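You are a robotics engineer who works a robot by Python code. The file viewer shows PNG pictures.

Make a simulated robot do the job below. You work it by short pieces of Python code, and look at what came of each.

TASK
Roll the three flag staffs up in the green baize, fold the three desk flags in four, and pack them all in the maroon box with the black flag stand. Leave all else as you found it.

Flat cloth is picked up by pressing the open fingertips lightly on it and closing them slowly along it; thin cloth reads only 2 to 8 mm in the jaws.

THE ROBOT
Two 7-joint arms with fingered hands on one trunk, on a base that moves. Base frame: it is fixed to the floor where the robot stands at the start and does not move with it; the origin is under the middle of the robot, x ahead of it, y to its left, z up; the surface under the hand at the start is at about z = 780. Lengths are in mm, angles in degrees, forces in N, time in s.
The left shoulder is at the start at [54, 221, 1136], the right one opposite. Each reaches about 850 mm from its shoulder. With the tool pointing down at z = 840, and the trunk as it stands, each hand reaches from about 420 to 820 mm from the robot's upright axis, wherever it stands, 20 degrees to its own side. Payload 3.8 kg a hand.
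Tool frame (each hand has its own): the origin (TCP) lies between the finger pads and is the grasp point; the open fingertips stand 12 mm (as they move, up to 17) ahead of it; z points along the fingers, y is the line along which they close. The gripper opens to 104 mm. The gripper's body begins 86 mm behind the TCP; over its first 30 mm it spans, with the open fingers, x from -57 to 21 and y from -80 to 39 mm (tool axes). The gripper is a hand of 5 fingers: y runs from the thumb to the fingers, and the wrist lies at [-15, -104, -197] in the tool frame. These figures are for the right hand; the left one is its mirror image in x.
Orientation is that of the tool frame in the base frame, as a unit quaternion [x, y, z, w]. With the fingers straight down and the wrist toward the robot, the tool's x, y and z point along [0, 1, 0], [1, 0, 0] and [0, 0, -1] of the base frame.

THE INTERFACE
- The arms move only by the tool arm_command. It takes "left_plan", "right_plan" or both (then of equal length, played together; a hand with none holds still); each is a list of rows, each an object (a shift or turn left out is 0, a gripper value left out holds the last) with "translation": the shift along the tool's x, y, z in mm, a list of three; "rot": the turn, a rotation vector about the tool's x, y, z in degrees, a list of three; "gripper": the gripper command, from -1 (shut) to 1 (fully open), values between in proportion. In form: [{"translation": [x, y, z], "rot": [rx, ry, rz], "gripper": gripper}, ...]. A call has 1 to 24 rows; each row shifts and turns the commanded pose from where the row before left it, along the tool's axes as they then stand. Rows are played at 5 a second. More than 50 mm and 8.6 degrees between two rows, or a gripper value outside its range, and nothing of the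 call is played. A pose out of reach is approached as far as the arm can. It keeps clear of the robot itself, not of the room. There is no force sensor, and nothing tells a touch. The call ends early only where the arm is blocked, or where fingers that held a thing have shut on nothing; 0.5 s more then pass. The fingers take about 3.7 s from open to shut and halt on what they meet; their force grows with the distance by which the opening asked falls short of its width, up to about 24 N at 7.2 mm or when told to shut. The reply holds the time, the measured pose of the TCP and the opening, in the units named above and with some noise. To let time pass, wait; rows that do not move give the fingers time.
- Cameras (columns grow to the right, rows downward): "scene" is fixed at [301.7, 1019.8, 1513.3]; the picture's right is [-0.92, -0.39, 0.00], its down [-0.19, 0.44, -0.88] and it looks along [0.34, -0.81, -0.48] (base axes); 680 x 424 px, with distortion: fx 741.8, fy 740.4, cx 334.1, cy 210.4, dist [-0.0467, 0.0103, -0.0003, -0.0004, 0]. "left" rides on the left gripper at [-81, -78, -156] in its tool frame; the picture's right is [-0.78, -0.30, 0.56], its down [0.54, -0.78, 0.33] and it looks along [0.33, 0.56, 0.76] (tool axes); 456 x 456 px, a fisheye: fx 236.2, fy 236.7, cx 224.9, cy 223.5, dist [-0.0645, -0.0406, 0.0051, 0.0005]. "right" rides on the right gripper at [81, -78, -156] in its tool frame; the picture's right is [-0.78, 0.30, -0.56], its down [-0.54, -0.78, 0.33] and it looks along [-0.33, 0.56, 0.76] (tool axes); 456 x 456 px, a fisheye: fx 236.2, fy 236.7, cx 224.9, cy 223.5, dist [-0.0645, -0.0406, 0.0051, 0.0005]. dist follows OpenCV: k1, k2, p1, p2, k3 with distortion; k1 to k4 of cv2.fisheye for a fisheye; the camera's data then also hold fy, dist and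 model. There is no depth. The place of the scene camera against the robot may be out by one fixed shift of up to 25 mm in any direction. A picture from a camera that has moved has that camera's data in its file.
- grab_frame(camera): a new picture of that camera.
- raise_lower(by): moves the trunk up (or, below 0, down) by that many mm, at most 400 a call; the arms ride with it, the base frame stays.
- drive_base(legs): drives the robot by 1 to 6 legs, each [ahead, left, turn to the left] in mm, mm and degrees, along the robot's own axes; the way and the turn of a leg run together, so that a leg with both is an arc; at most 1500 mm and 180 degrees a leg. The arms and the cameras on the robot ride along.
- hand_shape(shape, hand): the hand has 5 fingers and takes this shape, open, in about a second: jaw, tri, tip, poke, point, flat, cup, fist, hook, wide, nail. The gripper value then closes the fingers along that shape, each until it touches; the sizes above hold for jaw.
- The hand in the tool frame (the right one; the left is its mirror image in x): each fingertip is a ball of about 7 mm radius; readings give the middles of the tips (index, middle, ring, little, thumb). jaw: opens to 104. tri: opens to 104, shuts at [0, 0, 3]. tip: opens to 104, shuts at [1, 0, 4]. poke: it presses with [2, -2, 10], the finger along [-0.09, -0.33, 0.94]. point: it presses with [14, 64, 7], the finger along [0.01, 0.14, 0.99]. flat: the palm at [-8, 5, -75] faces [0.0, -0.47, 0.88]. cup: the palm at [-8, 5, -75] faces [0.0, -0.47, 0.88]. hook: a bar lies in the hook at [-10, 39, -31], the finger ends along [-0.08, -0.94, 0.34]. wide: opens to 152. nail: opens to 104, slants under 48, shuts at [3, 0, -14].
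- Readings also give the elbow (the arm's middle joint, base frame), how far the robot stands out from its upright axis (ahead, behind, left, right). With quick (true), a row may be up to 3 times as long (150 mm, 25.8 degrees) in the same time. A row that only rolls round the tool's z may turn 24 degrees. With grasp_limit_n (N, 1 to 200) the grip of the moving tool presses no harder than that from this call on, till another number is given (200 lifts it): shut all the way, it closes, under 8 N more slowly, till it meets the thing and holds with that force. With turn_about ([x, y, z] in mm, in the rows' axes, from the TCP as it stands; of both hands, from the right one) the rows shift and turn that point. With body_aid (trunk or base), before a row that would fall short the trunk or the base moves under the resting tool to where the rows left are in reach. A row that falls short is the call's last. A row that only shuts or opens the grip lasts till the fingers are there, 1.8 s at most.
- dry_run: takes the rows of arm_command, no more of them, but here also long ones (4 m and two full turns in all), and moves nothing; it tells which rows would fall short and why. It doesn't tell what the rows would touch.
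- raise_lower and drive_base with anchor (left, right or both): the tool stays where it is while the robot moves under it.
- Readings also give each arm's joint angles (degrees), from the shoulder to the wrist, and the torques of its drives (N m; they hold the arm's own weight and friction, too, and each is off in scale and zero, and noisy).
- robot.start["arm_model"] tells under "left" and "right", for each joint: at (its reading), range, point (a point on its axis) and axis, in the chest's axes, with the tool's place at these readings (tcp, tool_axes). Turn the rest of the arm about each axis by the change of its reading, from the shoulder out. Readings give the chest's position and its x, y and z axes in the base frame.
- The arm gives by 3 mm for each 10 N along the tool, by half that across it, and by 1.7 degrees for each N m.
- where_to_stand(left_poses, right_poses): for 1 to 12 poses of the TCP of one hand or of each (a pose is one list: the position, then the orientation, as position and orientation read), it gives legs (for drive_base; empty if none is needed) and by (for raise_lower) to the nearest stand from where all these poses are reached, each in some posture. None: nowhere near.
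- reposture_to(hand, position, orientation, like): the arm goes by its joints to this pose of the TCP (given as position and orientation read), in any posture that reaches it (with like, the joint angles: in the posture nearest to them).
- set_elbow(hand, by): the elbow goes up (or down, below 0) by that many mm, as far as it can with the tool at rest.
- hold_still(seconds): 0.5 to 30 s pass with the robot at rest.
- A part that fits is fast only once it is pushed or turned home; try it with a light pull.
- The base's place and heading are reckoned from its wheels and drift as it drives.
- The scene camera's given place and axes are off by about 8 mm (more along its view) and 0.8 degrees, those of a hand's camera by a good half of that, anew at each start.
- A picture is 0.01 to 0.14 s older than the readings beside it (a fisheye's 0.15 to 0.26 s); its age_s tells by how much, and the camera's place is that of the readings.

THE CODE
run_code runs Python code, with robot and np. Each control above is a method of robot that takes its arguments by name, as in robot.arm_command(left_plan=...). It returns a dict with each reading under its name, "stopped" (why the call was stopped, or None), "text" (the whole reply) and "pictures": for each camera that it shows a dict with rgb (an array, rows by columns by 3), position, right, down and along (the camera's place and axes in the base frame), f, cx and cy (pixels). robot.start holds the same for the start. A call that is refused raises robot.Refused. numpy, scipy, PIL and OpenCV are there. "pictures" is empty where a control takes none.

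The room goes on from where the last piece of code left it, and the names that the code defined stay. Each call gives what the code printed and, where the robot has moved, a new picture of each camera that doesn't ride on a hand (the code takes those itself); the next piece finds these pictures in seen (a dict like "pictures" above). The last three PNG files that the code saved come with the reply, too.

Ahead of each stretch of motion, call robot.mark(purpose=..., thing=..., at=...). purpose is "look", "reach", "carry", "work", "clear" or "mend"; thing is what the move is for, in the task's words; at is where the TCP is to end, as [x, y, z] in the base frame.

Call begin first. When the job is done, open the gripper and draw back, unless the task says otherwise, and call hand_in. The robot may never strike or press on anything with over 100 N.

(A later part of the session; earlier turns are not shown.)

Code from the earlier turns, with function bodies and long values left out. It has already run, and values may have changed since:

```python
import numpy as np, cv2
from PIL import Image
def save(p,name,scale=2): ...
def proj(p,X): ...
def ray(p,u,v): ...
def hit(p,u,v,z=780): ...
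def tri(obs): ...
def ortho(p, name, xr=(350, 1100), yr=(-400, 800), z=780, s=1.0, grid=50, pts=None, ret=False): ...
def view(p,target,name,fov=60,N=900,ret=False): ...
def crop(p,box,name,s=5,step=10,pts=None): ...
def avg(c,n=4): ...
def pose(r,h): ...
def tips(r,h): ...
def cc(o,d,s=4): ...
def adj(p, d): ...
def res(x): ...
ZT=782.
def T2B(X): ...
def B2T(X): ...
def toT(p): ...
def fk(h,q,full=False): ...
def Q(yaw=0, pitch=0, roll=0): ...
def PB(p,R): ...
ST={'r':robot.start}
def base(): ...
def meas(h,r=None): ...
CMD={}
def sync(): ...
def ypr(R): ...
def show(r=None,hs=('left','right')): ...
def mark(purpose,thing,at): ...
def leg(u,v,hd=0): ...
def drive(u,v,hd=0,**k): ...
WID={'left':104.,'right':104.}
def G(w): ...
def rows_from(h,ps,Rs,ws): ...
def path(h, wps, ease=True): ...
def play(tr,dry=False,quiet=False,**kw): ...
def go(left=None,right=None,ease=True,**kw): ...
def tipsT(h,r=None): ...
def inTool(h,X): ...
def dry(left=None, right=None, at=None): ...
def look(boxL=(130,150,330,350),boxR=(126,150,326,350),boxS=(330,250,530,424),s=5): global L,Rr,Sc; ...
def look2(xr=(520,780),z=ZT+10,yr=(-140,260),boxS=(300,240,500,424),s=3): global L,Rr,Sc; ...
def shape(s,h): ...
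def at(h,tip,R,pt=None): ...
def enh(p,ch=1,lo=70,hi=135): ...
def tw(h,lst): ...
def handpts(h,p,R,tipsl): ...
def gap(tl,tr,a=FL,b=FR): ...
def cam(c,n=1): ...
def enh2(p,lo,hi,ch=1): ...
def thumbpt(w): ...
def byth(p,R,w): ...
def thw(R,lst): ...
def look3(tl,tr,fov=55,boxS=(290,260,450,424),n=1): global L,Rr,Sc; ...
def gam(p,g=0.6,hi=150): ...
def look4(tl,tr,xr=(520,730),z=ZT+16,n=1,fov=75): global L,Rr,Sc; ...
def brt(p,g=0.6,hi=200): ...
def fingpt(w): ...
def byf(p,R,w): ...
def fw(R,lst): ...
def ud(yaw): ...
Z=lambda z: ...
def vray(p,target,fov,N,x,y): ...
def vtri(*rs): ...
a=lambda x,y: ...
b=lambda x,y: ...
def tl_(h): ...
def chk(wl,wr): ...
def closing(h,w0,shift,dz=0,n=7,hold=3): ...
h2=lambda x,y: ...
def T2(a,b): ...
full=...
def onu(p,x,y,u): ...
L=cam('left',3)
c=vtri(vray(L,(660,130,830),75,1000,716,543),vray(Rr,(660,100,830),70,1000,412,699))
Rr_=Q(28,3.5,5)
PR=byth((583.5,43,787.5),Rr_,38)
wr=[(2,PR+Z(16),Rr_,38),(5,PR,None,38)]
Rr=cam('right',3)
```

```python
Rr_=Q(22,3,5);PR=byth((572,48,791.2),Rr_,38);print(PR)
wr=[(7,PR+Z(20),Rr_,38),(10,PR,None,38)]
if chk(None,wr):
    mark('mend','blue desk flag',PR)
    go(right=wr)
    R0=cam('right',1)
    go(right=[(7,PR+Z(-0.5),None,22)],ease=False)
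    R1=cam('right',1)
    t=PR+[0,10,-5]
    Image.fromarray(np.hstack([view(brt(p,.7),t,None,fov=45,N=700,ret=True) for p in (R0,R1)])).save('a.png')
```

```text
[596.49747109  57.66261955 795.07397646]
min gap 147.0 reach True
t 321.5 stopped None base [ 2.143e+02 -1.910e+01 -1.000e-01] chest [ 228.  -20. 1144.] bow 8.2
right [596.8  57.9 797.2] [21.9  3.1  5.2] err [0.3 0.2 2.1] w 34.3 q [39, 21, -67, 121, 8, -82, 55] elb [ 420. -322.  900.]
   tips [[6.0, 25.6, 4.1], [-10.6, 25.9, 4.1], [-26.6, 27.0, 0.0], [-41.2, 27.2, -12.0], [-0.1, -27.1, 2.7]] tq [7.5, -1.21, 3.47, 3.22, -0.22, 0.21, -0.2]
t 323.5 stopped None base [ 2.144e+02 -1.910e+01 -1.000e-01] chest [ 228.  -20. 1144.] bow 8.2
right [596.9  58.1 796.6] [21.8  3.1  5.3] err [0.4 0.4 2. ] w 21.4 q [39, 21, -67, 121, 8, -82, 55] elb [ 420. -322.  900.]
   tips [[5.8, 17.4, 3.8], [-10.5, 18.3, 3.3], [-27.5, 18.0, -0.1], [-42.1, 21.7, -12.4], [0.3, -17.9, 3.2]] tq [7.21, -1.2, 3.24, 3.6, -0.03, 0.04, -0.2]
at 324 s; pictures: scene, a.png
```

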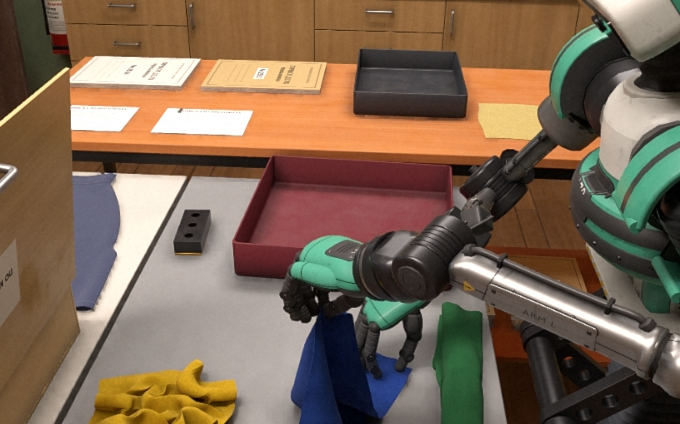

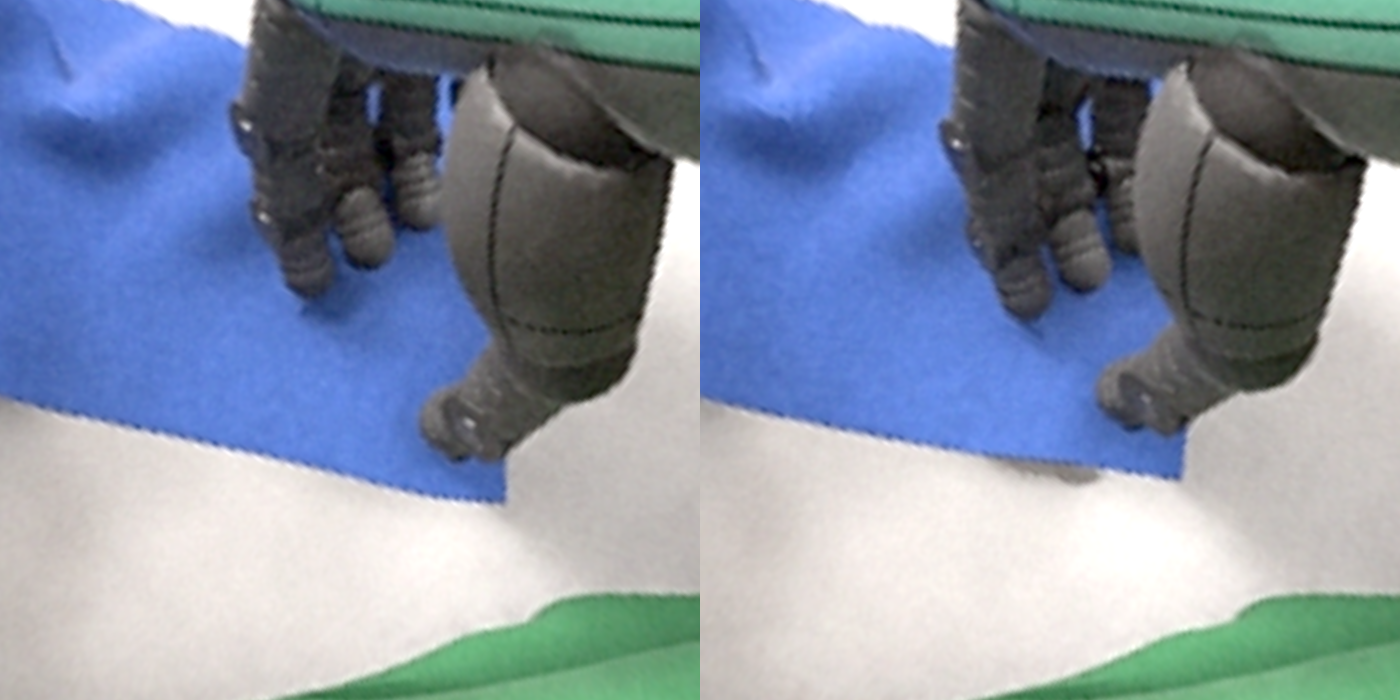

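```python
show()
print(CMD, WID)
```

```text
t 323.5 stopped None base [ 2.144e+02 -1.910e+01 -1.000e-01] chest [ 228.  -20. 1144.] bow 8.2
left [ 674.9  212.3 1009. ] [-40.1  17.9  -2.8] err [-0.4  0.3  0. ] w 6.1 q [63, 94, -50, 127, 106, -38, -11] elb [ 281.  494. 1151.]
   tips [[-5.3, 11.4, 4.1], [11.4, 9.3, 2.2], [27.7, 5.9, -0.1], [41.1, 8.1, -12.2], [-0.9, -2.3, -0.3]] tq [6.37, 5.81, 7.86, -0.3, 0.11, 0.87, -0.2]
right [596.9  58.1 796.6] [21.8  3.1  5.3] err [0.4 0.4 2. ] w 21.4 q [39, 21, -67, 121, 8, -82, 55] elb [ 420. -322.  900.]
   tips [[5.8, 17.4, 3.8], [-10.5, 18.3, 3.3], [-27.5, 18.0, -0.1], [-42.1, 21.7, -12.4], [0.3, -17.9, 3.2]] tq [7.21, -1.2, 3.24, 3.6, -0.03, 0.04, -0.2]
{'left': [array([ 675.37656386,  212.07993064, 1009.        ]), Rotation.from_matrix(array([[ 0.65526808,  0.72812105,  0.20115537],
                            [ 0.75383287, -0.61317638, -0.23611592],
                            [-0.04857724,  0.30635676, -0.95067649]]))], 'right': [array([596.49747109,  57.66261955, 794.57397646]), Rotation.from_matrix(array([[-0.37741034,  0.92591318,  0.01569129],
                            [ 0.92194692,  0.37409321,  0.10034019],
                            [ 0.0870363 ,  0.05233596, -0.99482945]]))]} {'left': 0.0, 'right': 22.0}
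at 324 s; pictures: none, as the robot has not moved
```

```python
L=cam('left',3);Rr=cam('right',3);Sc=cam('scene',3)
full(Rr,'r.png');full(L,'l.png')
Image.fromarray(Sc['rgb']).resize((1360,848),Image.BICUBIC).save('s.png')
```

```text
at 324 s; pictures: r.png, l.png, s.png
```

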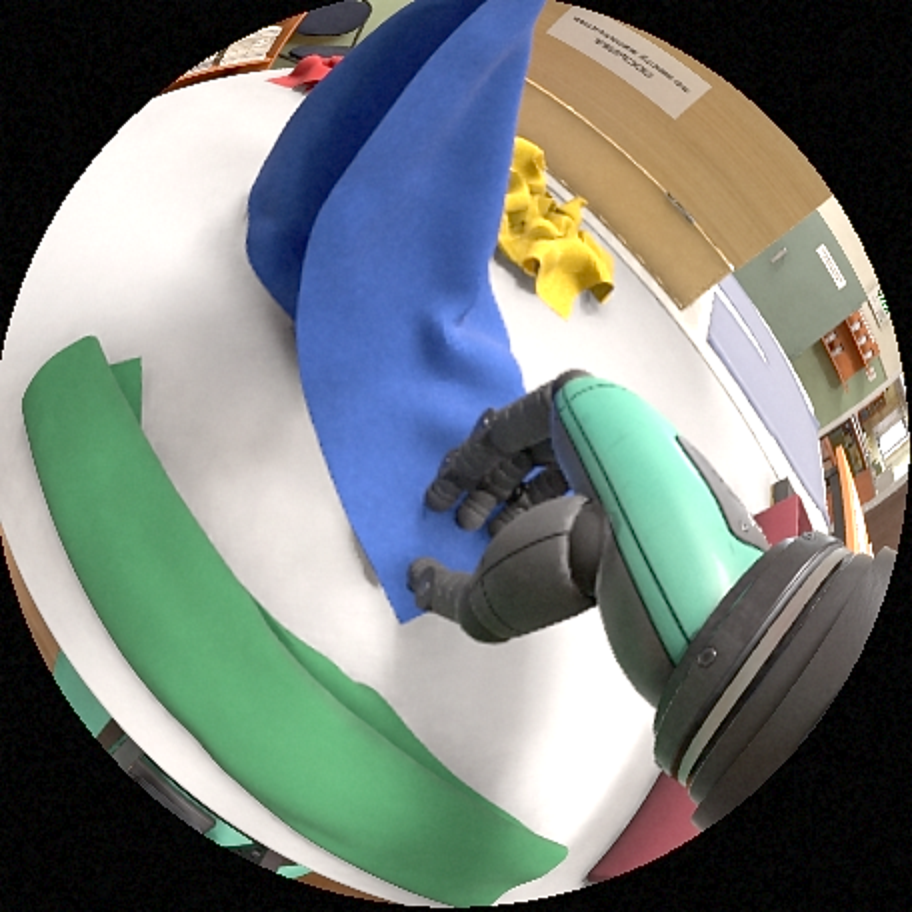

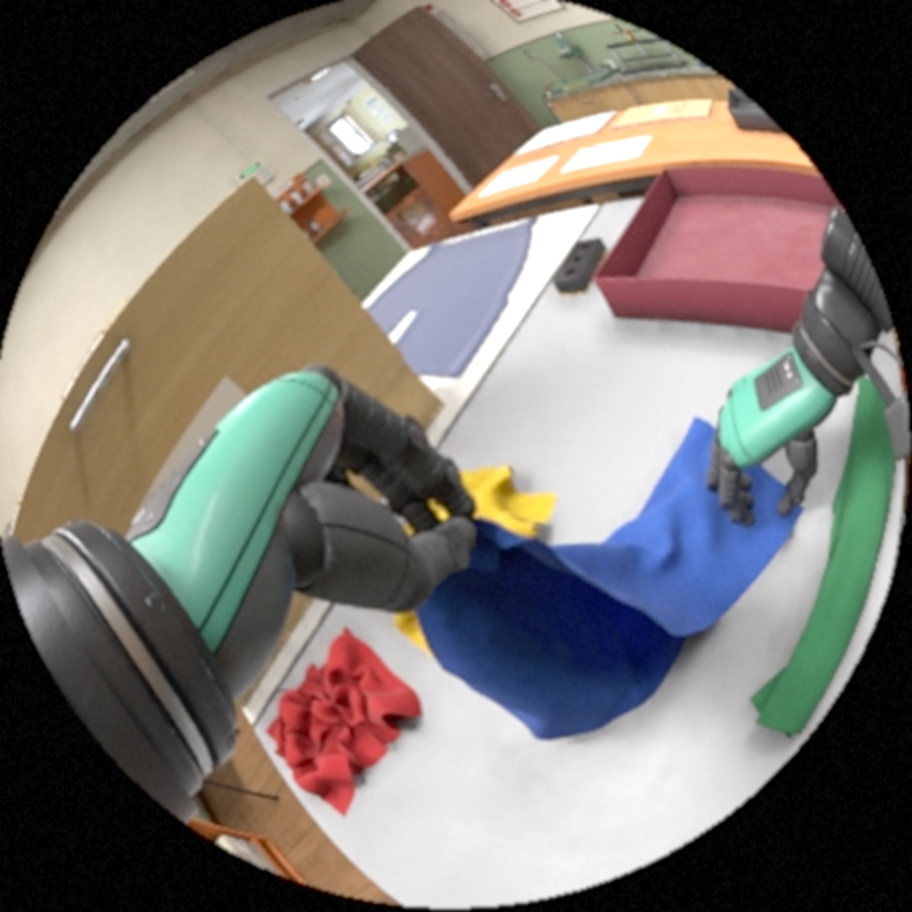

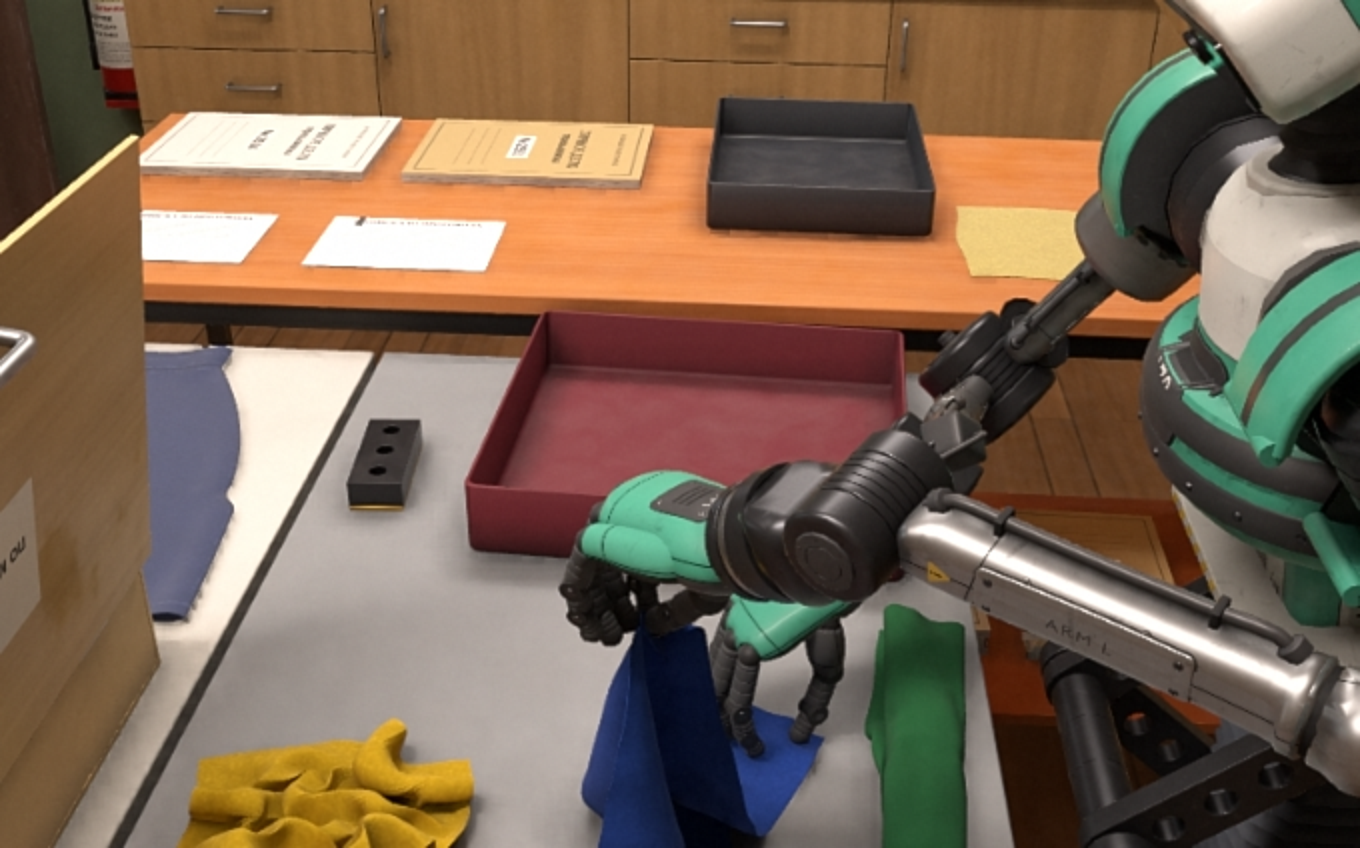

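```python
p,R=CMD['right']
mark('reach','blue desk flag',p)
r=go(right=[(3,p+Z(-0.7),None,12)],ease=False)
Rr=cam('right',3);Sc=cam('scene',3);L=cam('left',3)
view(brt(Rr,.7),meas('right')[0],'r.png',40,800)
view(brt(Sc,.7),meas('right')[0],'s.png',9,800)
view(brt(L,.7),meas('right')[0],'l.png',25,800)
```

```text
t 324.9 stopped None base [ 2.144e+02 -1.910e+01 -1.000e-01] chest [ 228.  -20. 1144.] bow 8.2
right [596.1  57.6 794.4] [21.8  3.1  5.2] err [-0.4 -0.   0.5] w 11.4 q [39, 22, -67, 121, 8, -82, 55] elb [ 418. -323.  900.]
   tips [[6.1, 7.7, 1.3], [-10.8, 9.6, 1.7], [-28.1, 6.8, 0.9], [-42.0, 8.9, -12.0], [0.3, -4.3, 0.0]] tq [8.51, -1.69, 4.41, 4.82, -0.49, 0.56, -0.1]
at 326 s; pictures: scene, r.png, s.png, l.png
```

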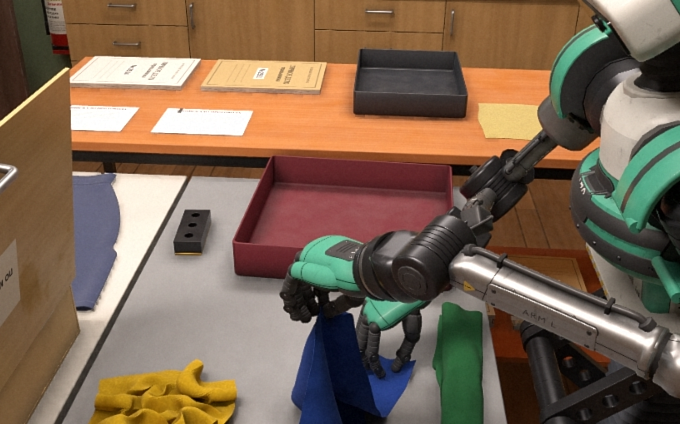

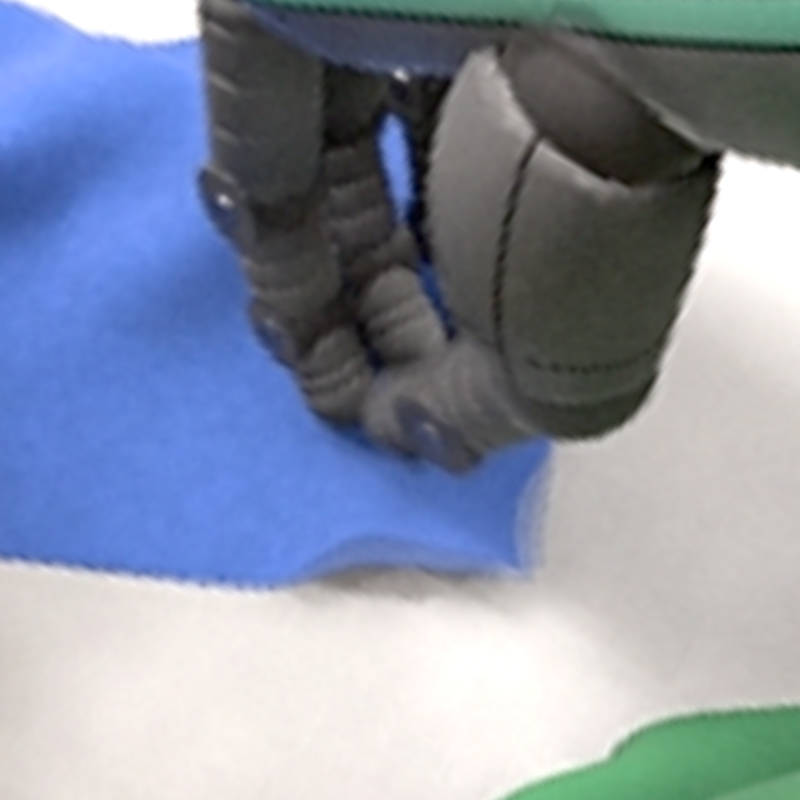

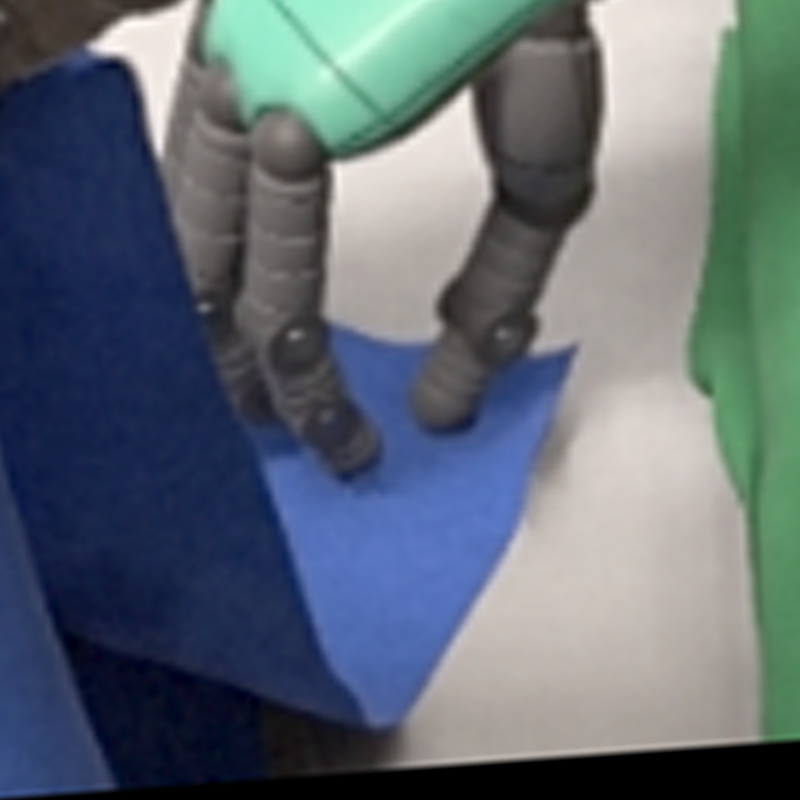

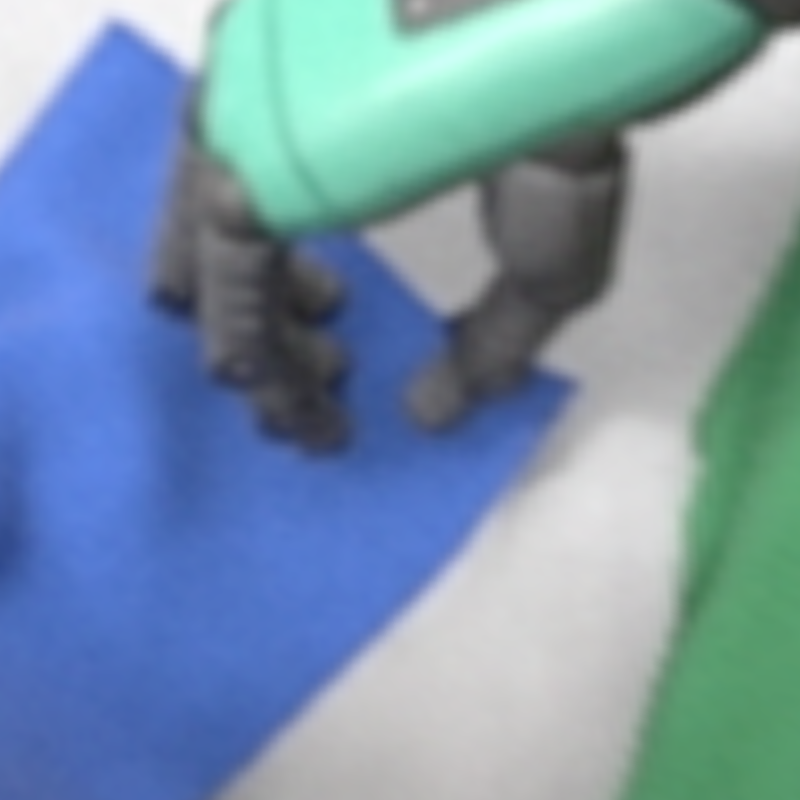

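```python
tp=tipsT('right')
ortho(brt(Rr,.7),'r.png',(500,760),(-60,200),784,3.2,20,pts=[list(t) for t in tp])
ortho(brt(L,.7),'l.png',(500,860),(-100,260),784,2.4,20,pts=[list(t) for t in tp])
print(tp.round(1))
print(ST['r']['text'])
```

```text
[[600.9  66.2 794.1]
 [609.   51.4 792.2]
 [612.9  34.3 791.3]
 [619.8  20.9 803. ]
 [592.   56.3 794.2]]
time_s: 324.9
left_position: [568.5, 421.5, 1009.0]
left_orientation: [0.816, 0.556, 0.068, 0.142]
left_width: 6.1
left_shape: jaw
left_fingertips: [[-5.3, 11.4, 4.1], [11.4, 9.3, 2.2], [27.7, 5.9, -0.1], [41.1, 8.1, -12.2], [-0.9, -2.3, -0.3]]
left_joint angles: [62.7, 93.6, -50.0, 127.1, 105.7, -37.9, -10.8]
left_joint torques: [6.28, 6.33, 7.9, -0.45, 0.11, 0.92, -0.21]
left_elbow: [104.0, 559.0, 1151.1]
right_position: [544.4, 249.5, 794.4]
right_orientation: [0.414, 0.909, 0.043, -0.03]
right_width: 11.4
right_shape: jaw
right_fingertips: [[6.1, 7.7, 1.3], [-10.8, 9.6, 1.7], [-28.1, 6.8, 0.9], [-42.0, 8.9, -12.0], [0.3, -4.3, 0.0]]
right_joint angles: [38.6, 21.5, -67.3, 120.6, 8.0, -81.5, 55.0]
right_joint torques: [8.51, -1.69, 4.41, 4.82, -0.49, 0.56, -0.1]
right_elbow: [500.9, -168.1, 900.1]
right joints allow a turn about the tool's z of: [60.0, -230.0]
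trunk travel left (down, up): [-217.0, 240.0]
robot x, y, heading: [208.8, 52.1, 19.0]
stands out: [510.0, 390.0, 580.0, 370.0]
chest position: [222.2, 55.6, 1143.8]
chest axes: [[0.9336, 0.325, -0.1507], [-0.3288, 0.9444, -0.0001], [0.1423, 0.0496, 0.9886]]
at 326 s; pictures: r.png, l.png
```

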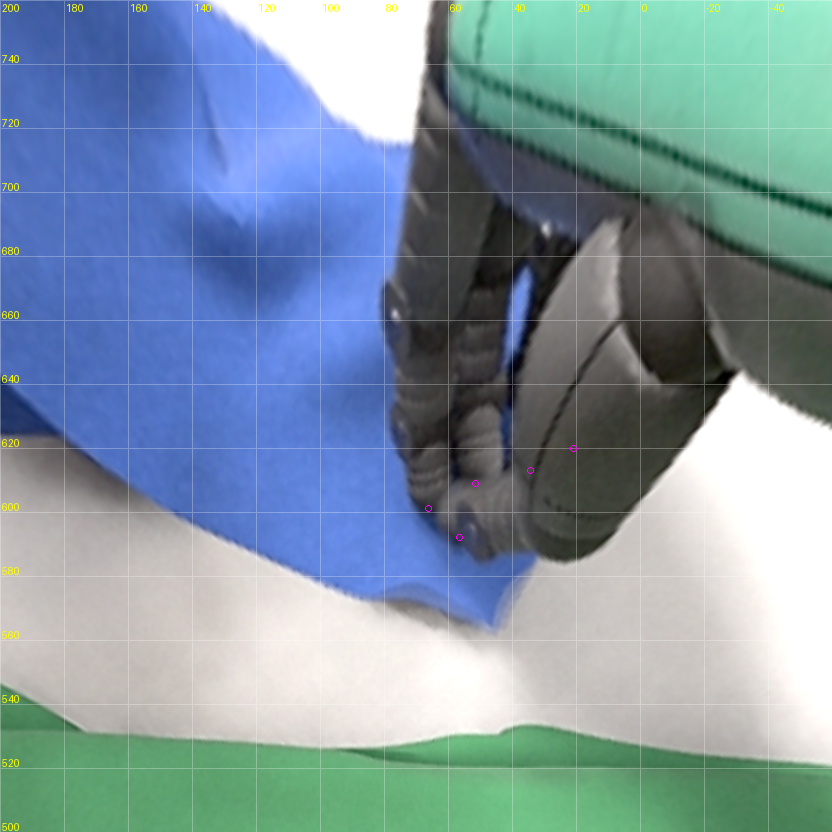

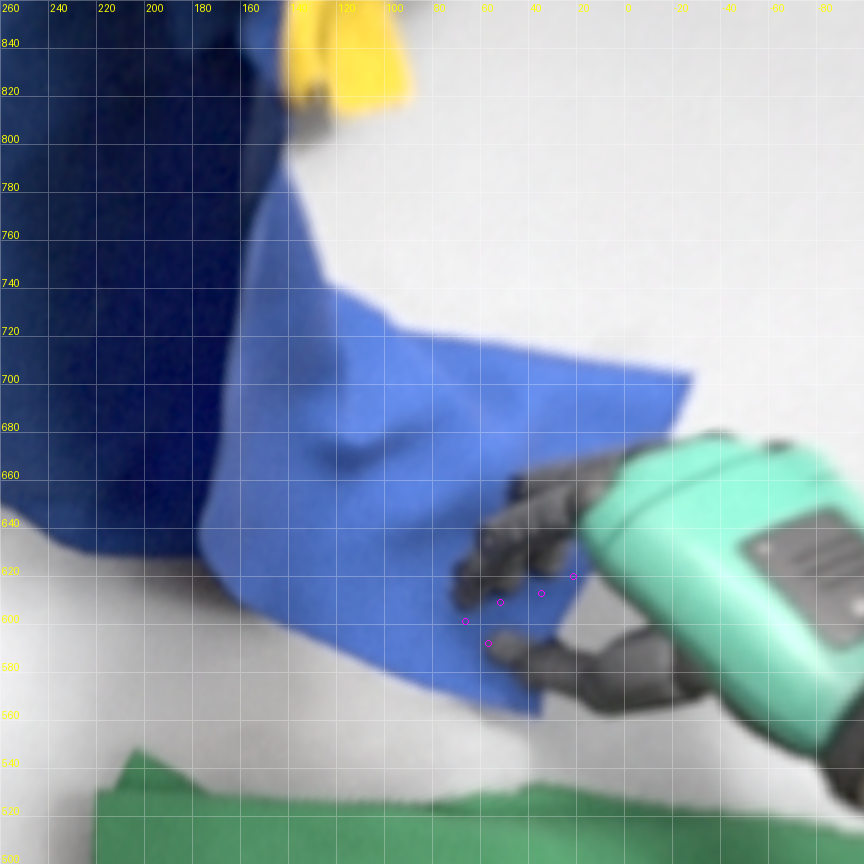

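```python
R=Q(23,1.5,1.5)
c=np.array([563,44.]);d=ud(23)[:2]
th=np.r_[c+14*d,0]
P=byth(th,R,52);P[2]=792
print(P)
mark('mend','blue desk flag',P)
p0=CMD['right'][0]
r=go(right=[(1,p0+Z(7),None,14),(8,P+Z(12),R,52),(10,P+Z(5),None,52)])
free=np.array(ST['r']['right_fingertips'])
r=go(right=[(2,P,None,52)])
print((np.array(ST['r']['right_fingertips'])-free).round(1))
Rr=cam('right',3);view(brt(Rr,.7),meas('right')[0],'r0.png',45,700)
r=go(right=[(6,P+Z(-.5),None,32)],ease=False)
Rr=cam('right',3);Sc=cam('scene',3);L=cam('left',3)
view(brt(Rr,.7),meas('right')[0],'r.png',45,700)
view(brt(Sc,.7),meas('right')[0],'s.png',9,700)
```

```text
[606.67876449  62.46944153 792.        ]
t 328.1 stopped None base [ 2.144e+02 -1.910e+01 -1.000e-01] chest [ 228.  -20. 1144.] bow 8.2
right [606.6  62.3 797.1] [23.   1.7  1.4] err [-0.1 -0.1  0.1] w 50.4 q [41, 18, -68, 117, 9, -85, 52] elb [ 431. -306.  904.]
   tips [[6.3, 32.9, 4.0], [-11.1, 33.2, 4.7], [-27.2, 32.4, 0.2], [-43.1, 36.3, -12.4], [-0.7, -34.2, 3.4]] tq [8.63, -2.8, 4.51, 4.67, -0.56, 0.61, -0.09]
t 328.9 stopped None base [ 2.143e+02 -1.910e+01 -1.000e-01] chest [ 227.  -20. 1144.] bow 8.1
right [606.8  62.6 796.4] [23.   1.6  1.6] err [0.1 0.1 4.4] w 51.2 q [41, 18, -68, 117, 9, -85, 52] elb [ 432. -306.  903.]
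   tips [[6.3, 32.9, 4.0], [-11.1, 33.2, 4.7], [-27.2, 32.4, 0.2], [-43.1, 36.3, -12.4], [-0.7, -34.2, 3.4]] tq [7.16, -0.93, 2.86, 1.95, -0.06, 0.01, -0.21]
[[0. 0. 0.]
 [0. 0. 0.]
 [0. 0. 0.]
 [0. 0. 0.]
 [0. 0. 0.]]
t 332.6 stopped None base [ 2.144e+02 -1.910e+01 -1.000e-01] chest [ 228.  -20. 1144.] bow 8.2
right [607.5  63.3 796.2] [23.1  1.6  1.7] err [0.8 0.8 4.7] w 33.0 q [41, 18, -68, 117, 9, -84, 52] elb [ 432. -306.  903.]
   tips [[6.5, 22.6, 3.6], [-11.2, 23.4, 3.5], [-26.9, 23.4, -0.3], [-43.2, 26.2, -12.0], [0.0, -23.6, 3.3]] tq [6.49, -0.95, 2.42, 2.36, 0.29, -0.25, -0.24]
at 333 s; pictures: scene, r0.png, r.png, s.png
```

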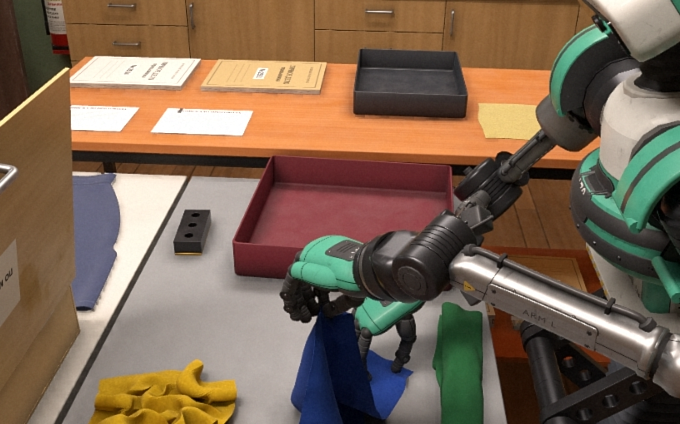

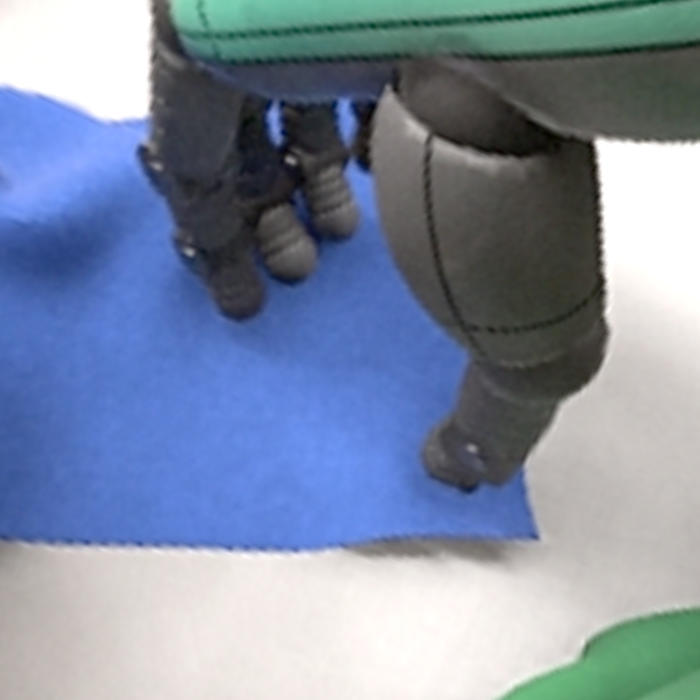

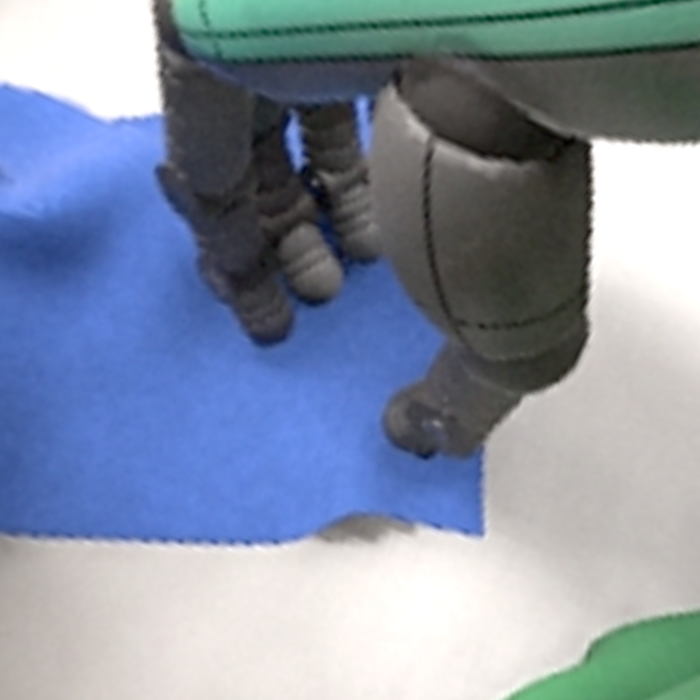

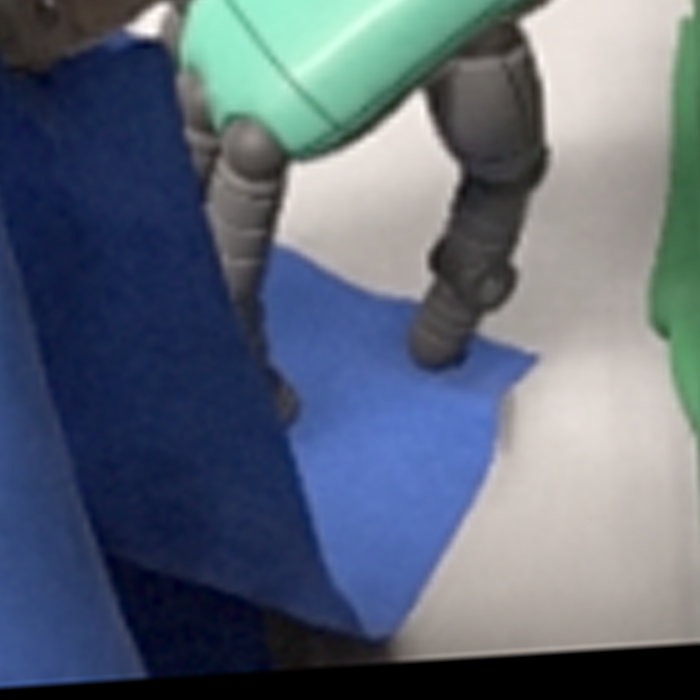

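```python
p,R=CMD['right']
r=go(right=[(5,p+Z(-.5),None,15)],ease=False)
Rr=cam('right',3);Sc=cam('scene',3);L=cam('left',3)
view(brt(Rr,.7),meas('right')[0],'r.png',45,700)
view(brt(Sc,.7),meas('right')[0],'s.png',9,700)
view(brt(L,.7),meas('right')[0],'l.png',25,700)
```

```text
t 334.6 stopped None base [ 2.144e+02 -1.910e+01 -1.000e-01] chest [ 228.  -20. 1144.] bow 8.2
right [607.1  63.  794. ] [23.1  1.8  1.6] err [0.5 0.5 3. ] w 11.6 q [41, 18, -68, 117, 9, -84, 52] elb [ 430. -307.  903.]
   tips [[5.4, 7.7, 3.6], [-11.0, 10.6, 3.2], [-26.9, 7.2, 0.0], [-42.3, 9.0, -12.1], [0.6, -7.2, 1.0]] tq [6.99, -0.54, 3.1, 3.36, -0.03, 0.09, -0.11]
at 335 s; pictures: scene, r.png, s.png, l.png
```

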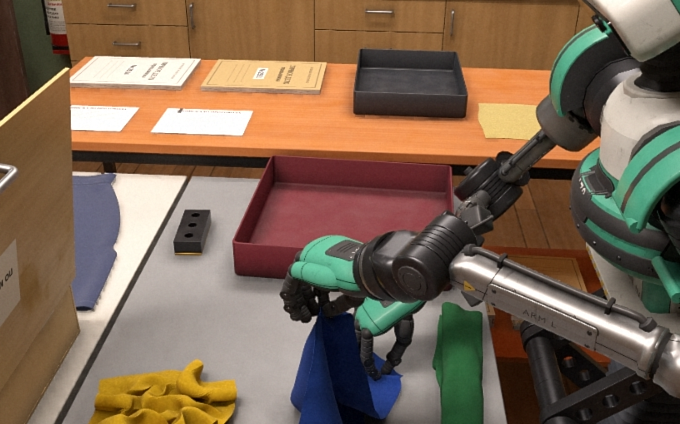

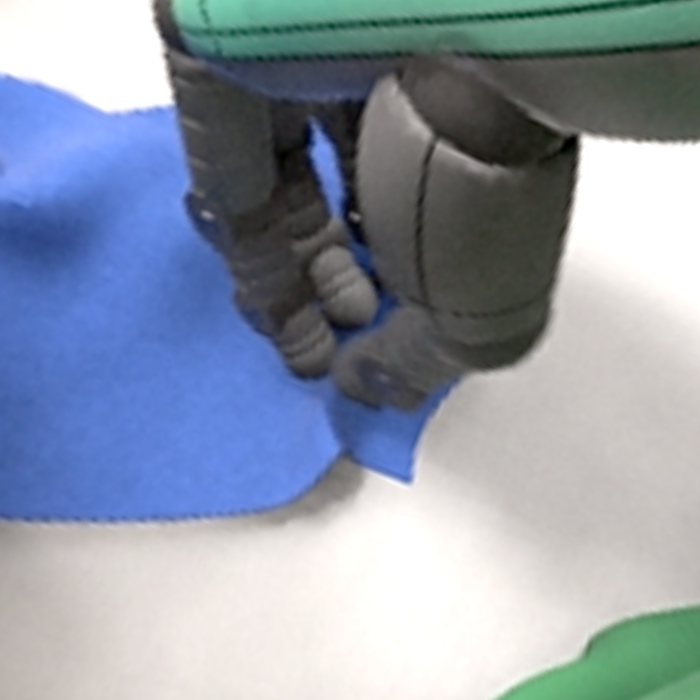

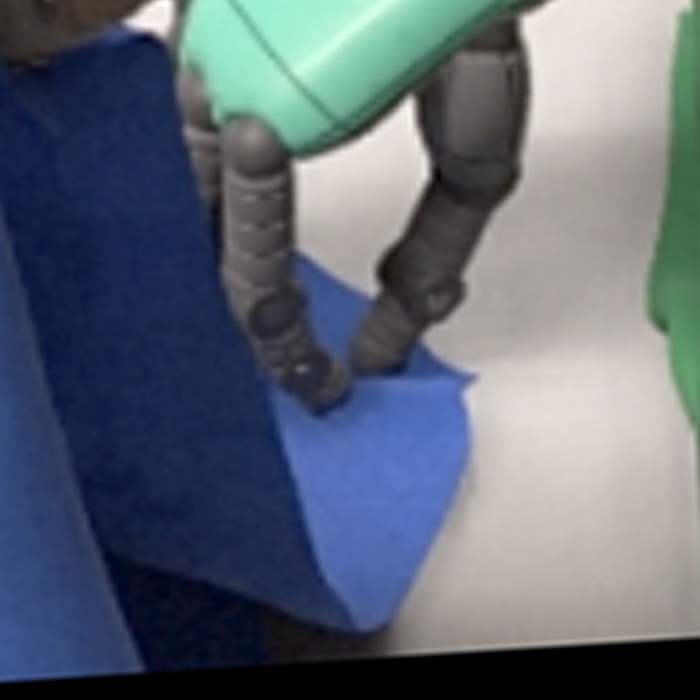

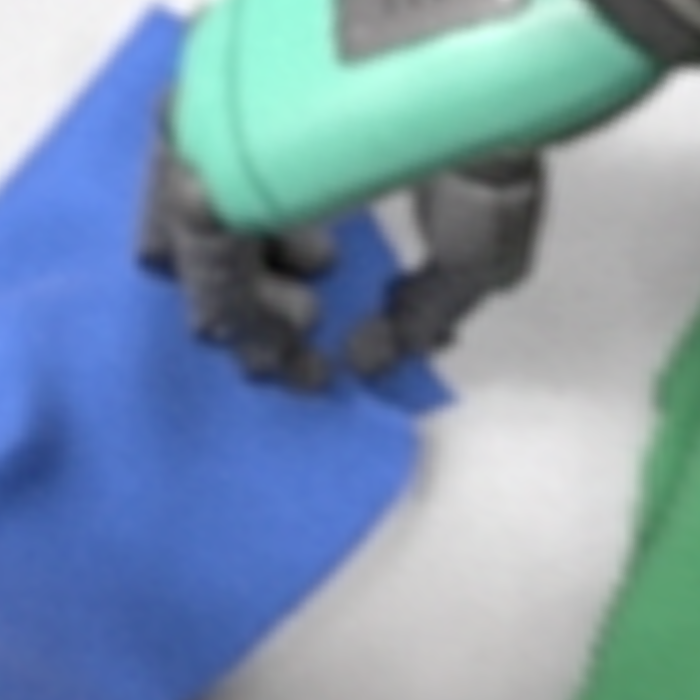

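```python
p,R=CMD['right']
P=np.array([606.7,62.5,793.])
mark('mend','blue desk flag',P)
r=go(right=[(8,P,None,54)],ease=False)
for pt in (-0.5,-2.5):
    r=go(right=[(2,P,Q(23,pt,1.0),54)],ease=False)
Rr=cam('right',3)
view(brt(Rr,.7),meas('right')[0],'r.png',45,700)
```

```text
t 337.9 stopped None base [ 2.143e+02 -1.910e+01 -1.000e-01] chest [ 228.  -20. 1144.] bow 8.2
right [607.3  62.8 795.9] [23.1  1.4  1.6] err [0.6 0.3 2.9] w 56.4 q [41, 18, -68, 117, 9, -85, 52] elb [ 432. -305.  903.]
   tips [[6.0, 33.4, 4.2], [-11.3, 33.9, 3.9], [-28.1, 33.4, -0.2], [-41.3, 35.6, -12.4], [-0.3, -38.6, 3.6]] tq [6.93, -0.72, 2.93, 3.47, -0.13, 0.22, -0.15]
t 338.9 stopped None base [ 2.144e+02 -1.910e+01 -1.000e-01] chest [ 228.  -20. 1144.] bow 8.2
right [607.7  63.  795.5] [23.1 -0.2  1.3] err [1.  0.5 2.5] w 41.1 q [42, 17, -67, 116, 11, -86, 51] elb [ 435. -301.  904.]
   tips [[6.3, 25.6, 3.6], [-10.7, 27.9, 2.6], [-27.1, 21.7, -0.3], [-43.4, 24.8, -12.0], [0.1, -28.3, 1.6]] tq [7.53, -1.03, 3.11, 3.89, -0.04, 0.18, -0.06]
t 339.9 stopped None base [ 2.143e+02 -1.910e+01 -1.000e-01] chest [ 228.  -20. 1144.] bow 8.2
right [607.8  63.1 796.4] [23.1 -1.7  1.3] err [1.1 0.6 3.4] w 36.1 q [42, 16, -66, 115, 12, -87, 50] elb [ 438. -297.  905.]
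   tips [[6.0, 24.4, 4.0], [-11.0, 25.0, 4.0], [-27.0, 19.5, -0.5], [-43.2, 22.5, -12.3], [0.3, -27.2, 2.8]] tq [6.44, -0.66, 2.65, 2.76, 0.23, -0.1, -0.13]
at 340 s; pictures: scene, r.png
```

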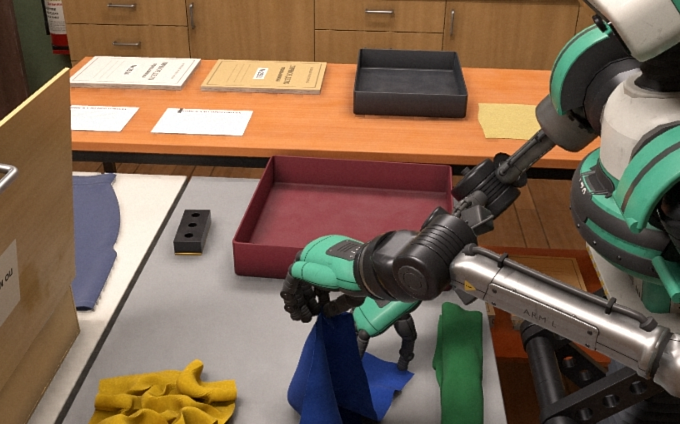

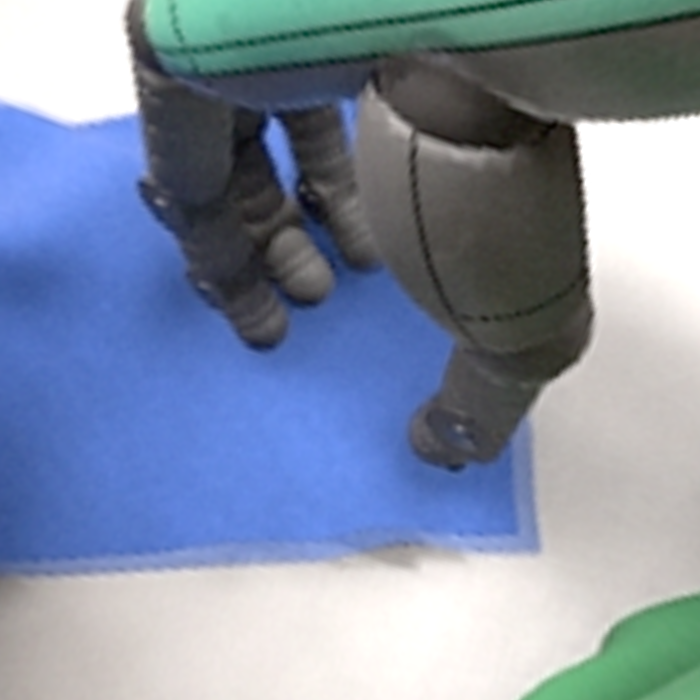

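```python
Rr=cam('right',3)
tp=tipsT('right')
ortho(brt(Rr,.7),'r.png',(520,700),(-20,160),784,4.5,20,pts=[list(t) for t in tp])
```

```text
at 342 s; pictures: r.png
```

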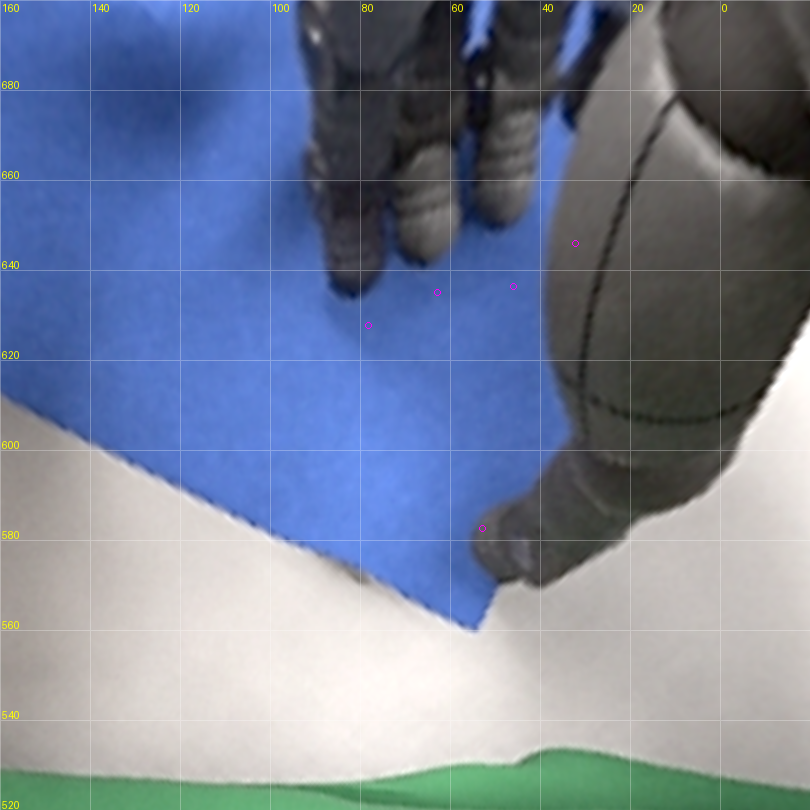

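```python
R=Q(21,0.2,1.0)
c=np.array([560,54.]);d=ud(19)[:2]
th=np.r_[c+16*d,0]
P=byth(th,R,58);P[2]=791.5
print(P)
mark('mend','blue desk flag',P)
p0=CMD['right'][0]
r=go(right=[(1,p0+Z(7),None,55),(3,P+Z(8),R,58),(5,P,None,58),(14,P+Z(-.5),None,26)],ease=False)
Rr=cam('right',1);view(brt(Rr,.7),meas('right')[0],'r0.png',45,700)
Rr=cam('right',2);Sc=cam('scene',3)
view(brt(Rr,.7),meas('right')[0],'r.png',45,700)
view(brt(Sc,.7),meas('right')[0],'s.png',9,700)
```

```text
[609.21126537  72.24558101 791.5       ]
t 346.8 stopped None base [ 2.144e+02 -1.910e+01 -1.000e-01] chest [ 228.  -20. 1144.] bow 8.1
right [609.7  72.9 794.2] [21.1  0.7  1.3] err [0.5 0.7 3.2] w 21.8 q [42, 15, -68, 114, 9, -86, 54] elb [ 438. -291.  904.]
   tips [[5.9, 15.7, 3.2], [-10.8, 17.8, 2.2], [-27.1, 15.9, -0.5], [-42.6, 18.5, -12.5], [-0.3, -9.4, 1.1]] tq [5.85, -0.5, 2.4, 2.58, 0.35, -0.24, -0.13]
at 347 s; pictures: scene, r0.png, r.png, s.png
```

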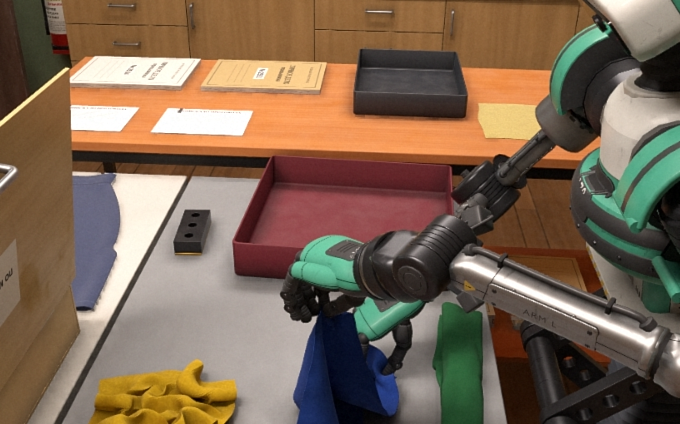

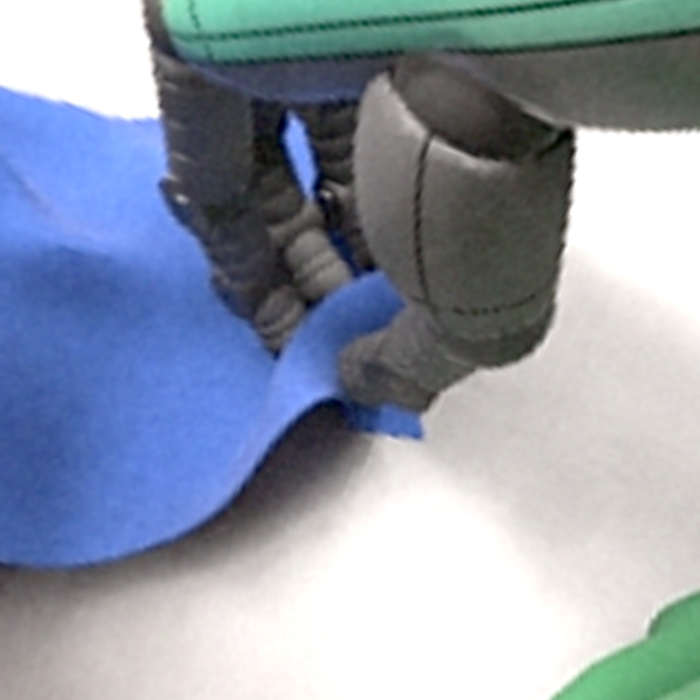

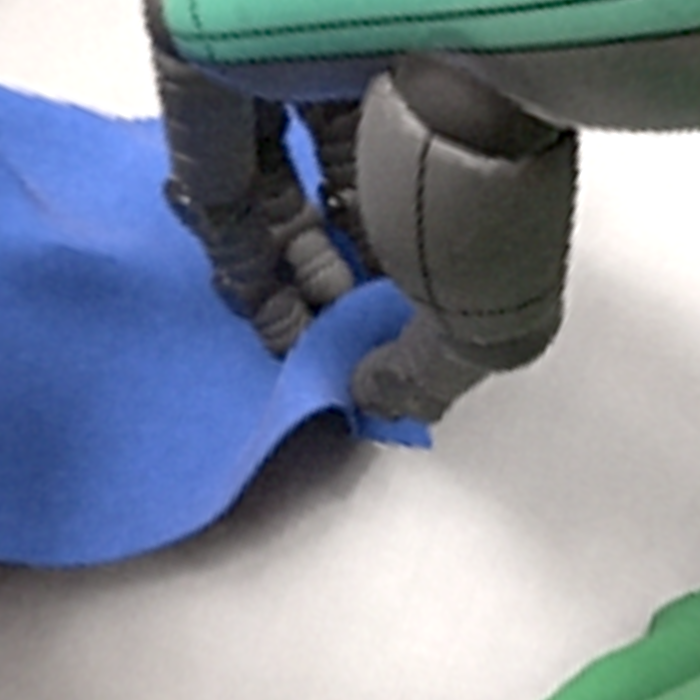

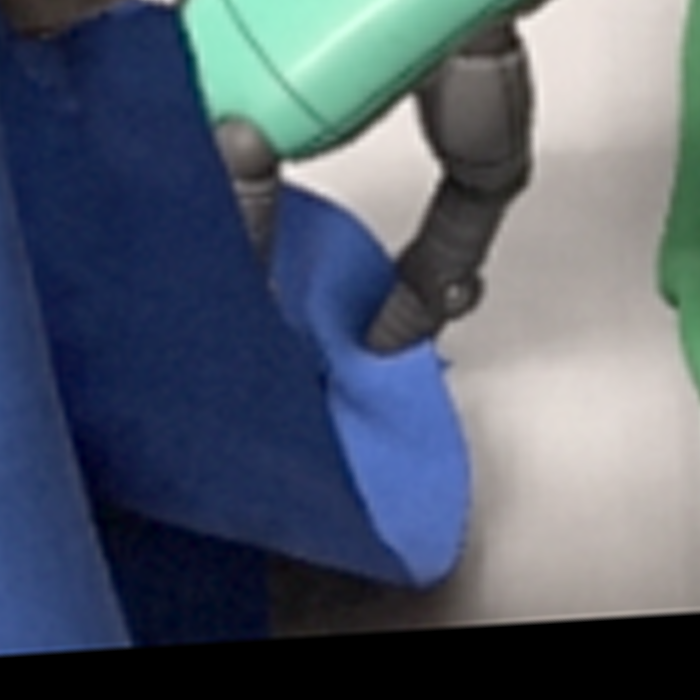

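```python
p,R=CMD['right']
mark('work','blue desk flag',[640,30,900])
r=go(right=[(5,p+Z(1.5),None,0),(7,None,None,0)],ease=False,grasp_limit_n=16)
wr=[(3,p+[3,0,22],None,0),(9,[640,35,900],Q(30,8,2),0)]
chk(None,wr)
r=go(right=wr)
Rr=cam('right',2);L=cam('left',2)
full(Rr,'r.png');full(L,'l.png')
```

```text
t 349.4 stopped None base [ 2.144e+02 -1.910e+01 -1.000e-01] chest [ 228.  -20. 1144.] bow 8.2
right [609.3  72.7 794.9] [21.   0.4  1.3] err [0.1 0.5 2.4] w 8.8 q [42, 15, -68, 114, 9, -87, 54] elb [ 438. -291.  904.]
   tips [[6.9, 11.4, 3.1], [-10.7, 9.9, 1.9], [-26.8, 7.8, -0.1], [-42.3, 10.8, -11.3], [0.6, -1.3, 0.8]] tq [7.02, -1.38, 2.71, 2.78, 0.16, 0.13, -0.14]
min gap 138.0 reach True
t 351.8 stopped None base [ 2.143e+02 -1.910e+01 -1.000e-01] chest [ 228.  -20. 1144.] bow 8.2
right [640.   34.4 898.8] [29.8  8.1  1.9] err [-0.  -0.6 -1.2] w 5.5 q [48, 24, -57, 126, 22, -86, 43] elb [ 458. -334.  935.]
   tips [[7.3, 11.2, 4.1], [-10.7, 9.9, 1.9], [-27.6, 6.5, -0.6], [-43.3, 8.4, -11.7], [0.9, 0.4, 0.3]] tq [10.61, -1.57, 5.51, 3.45, -0.47, 0.62, -0.08]
at 352 s; pictures: scene, r.png, l.png
```

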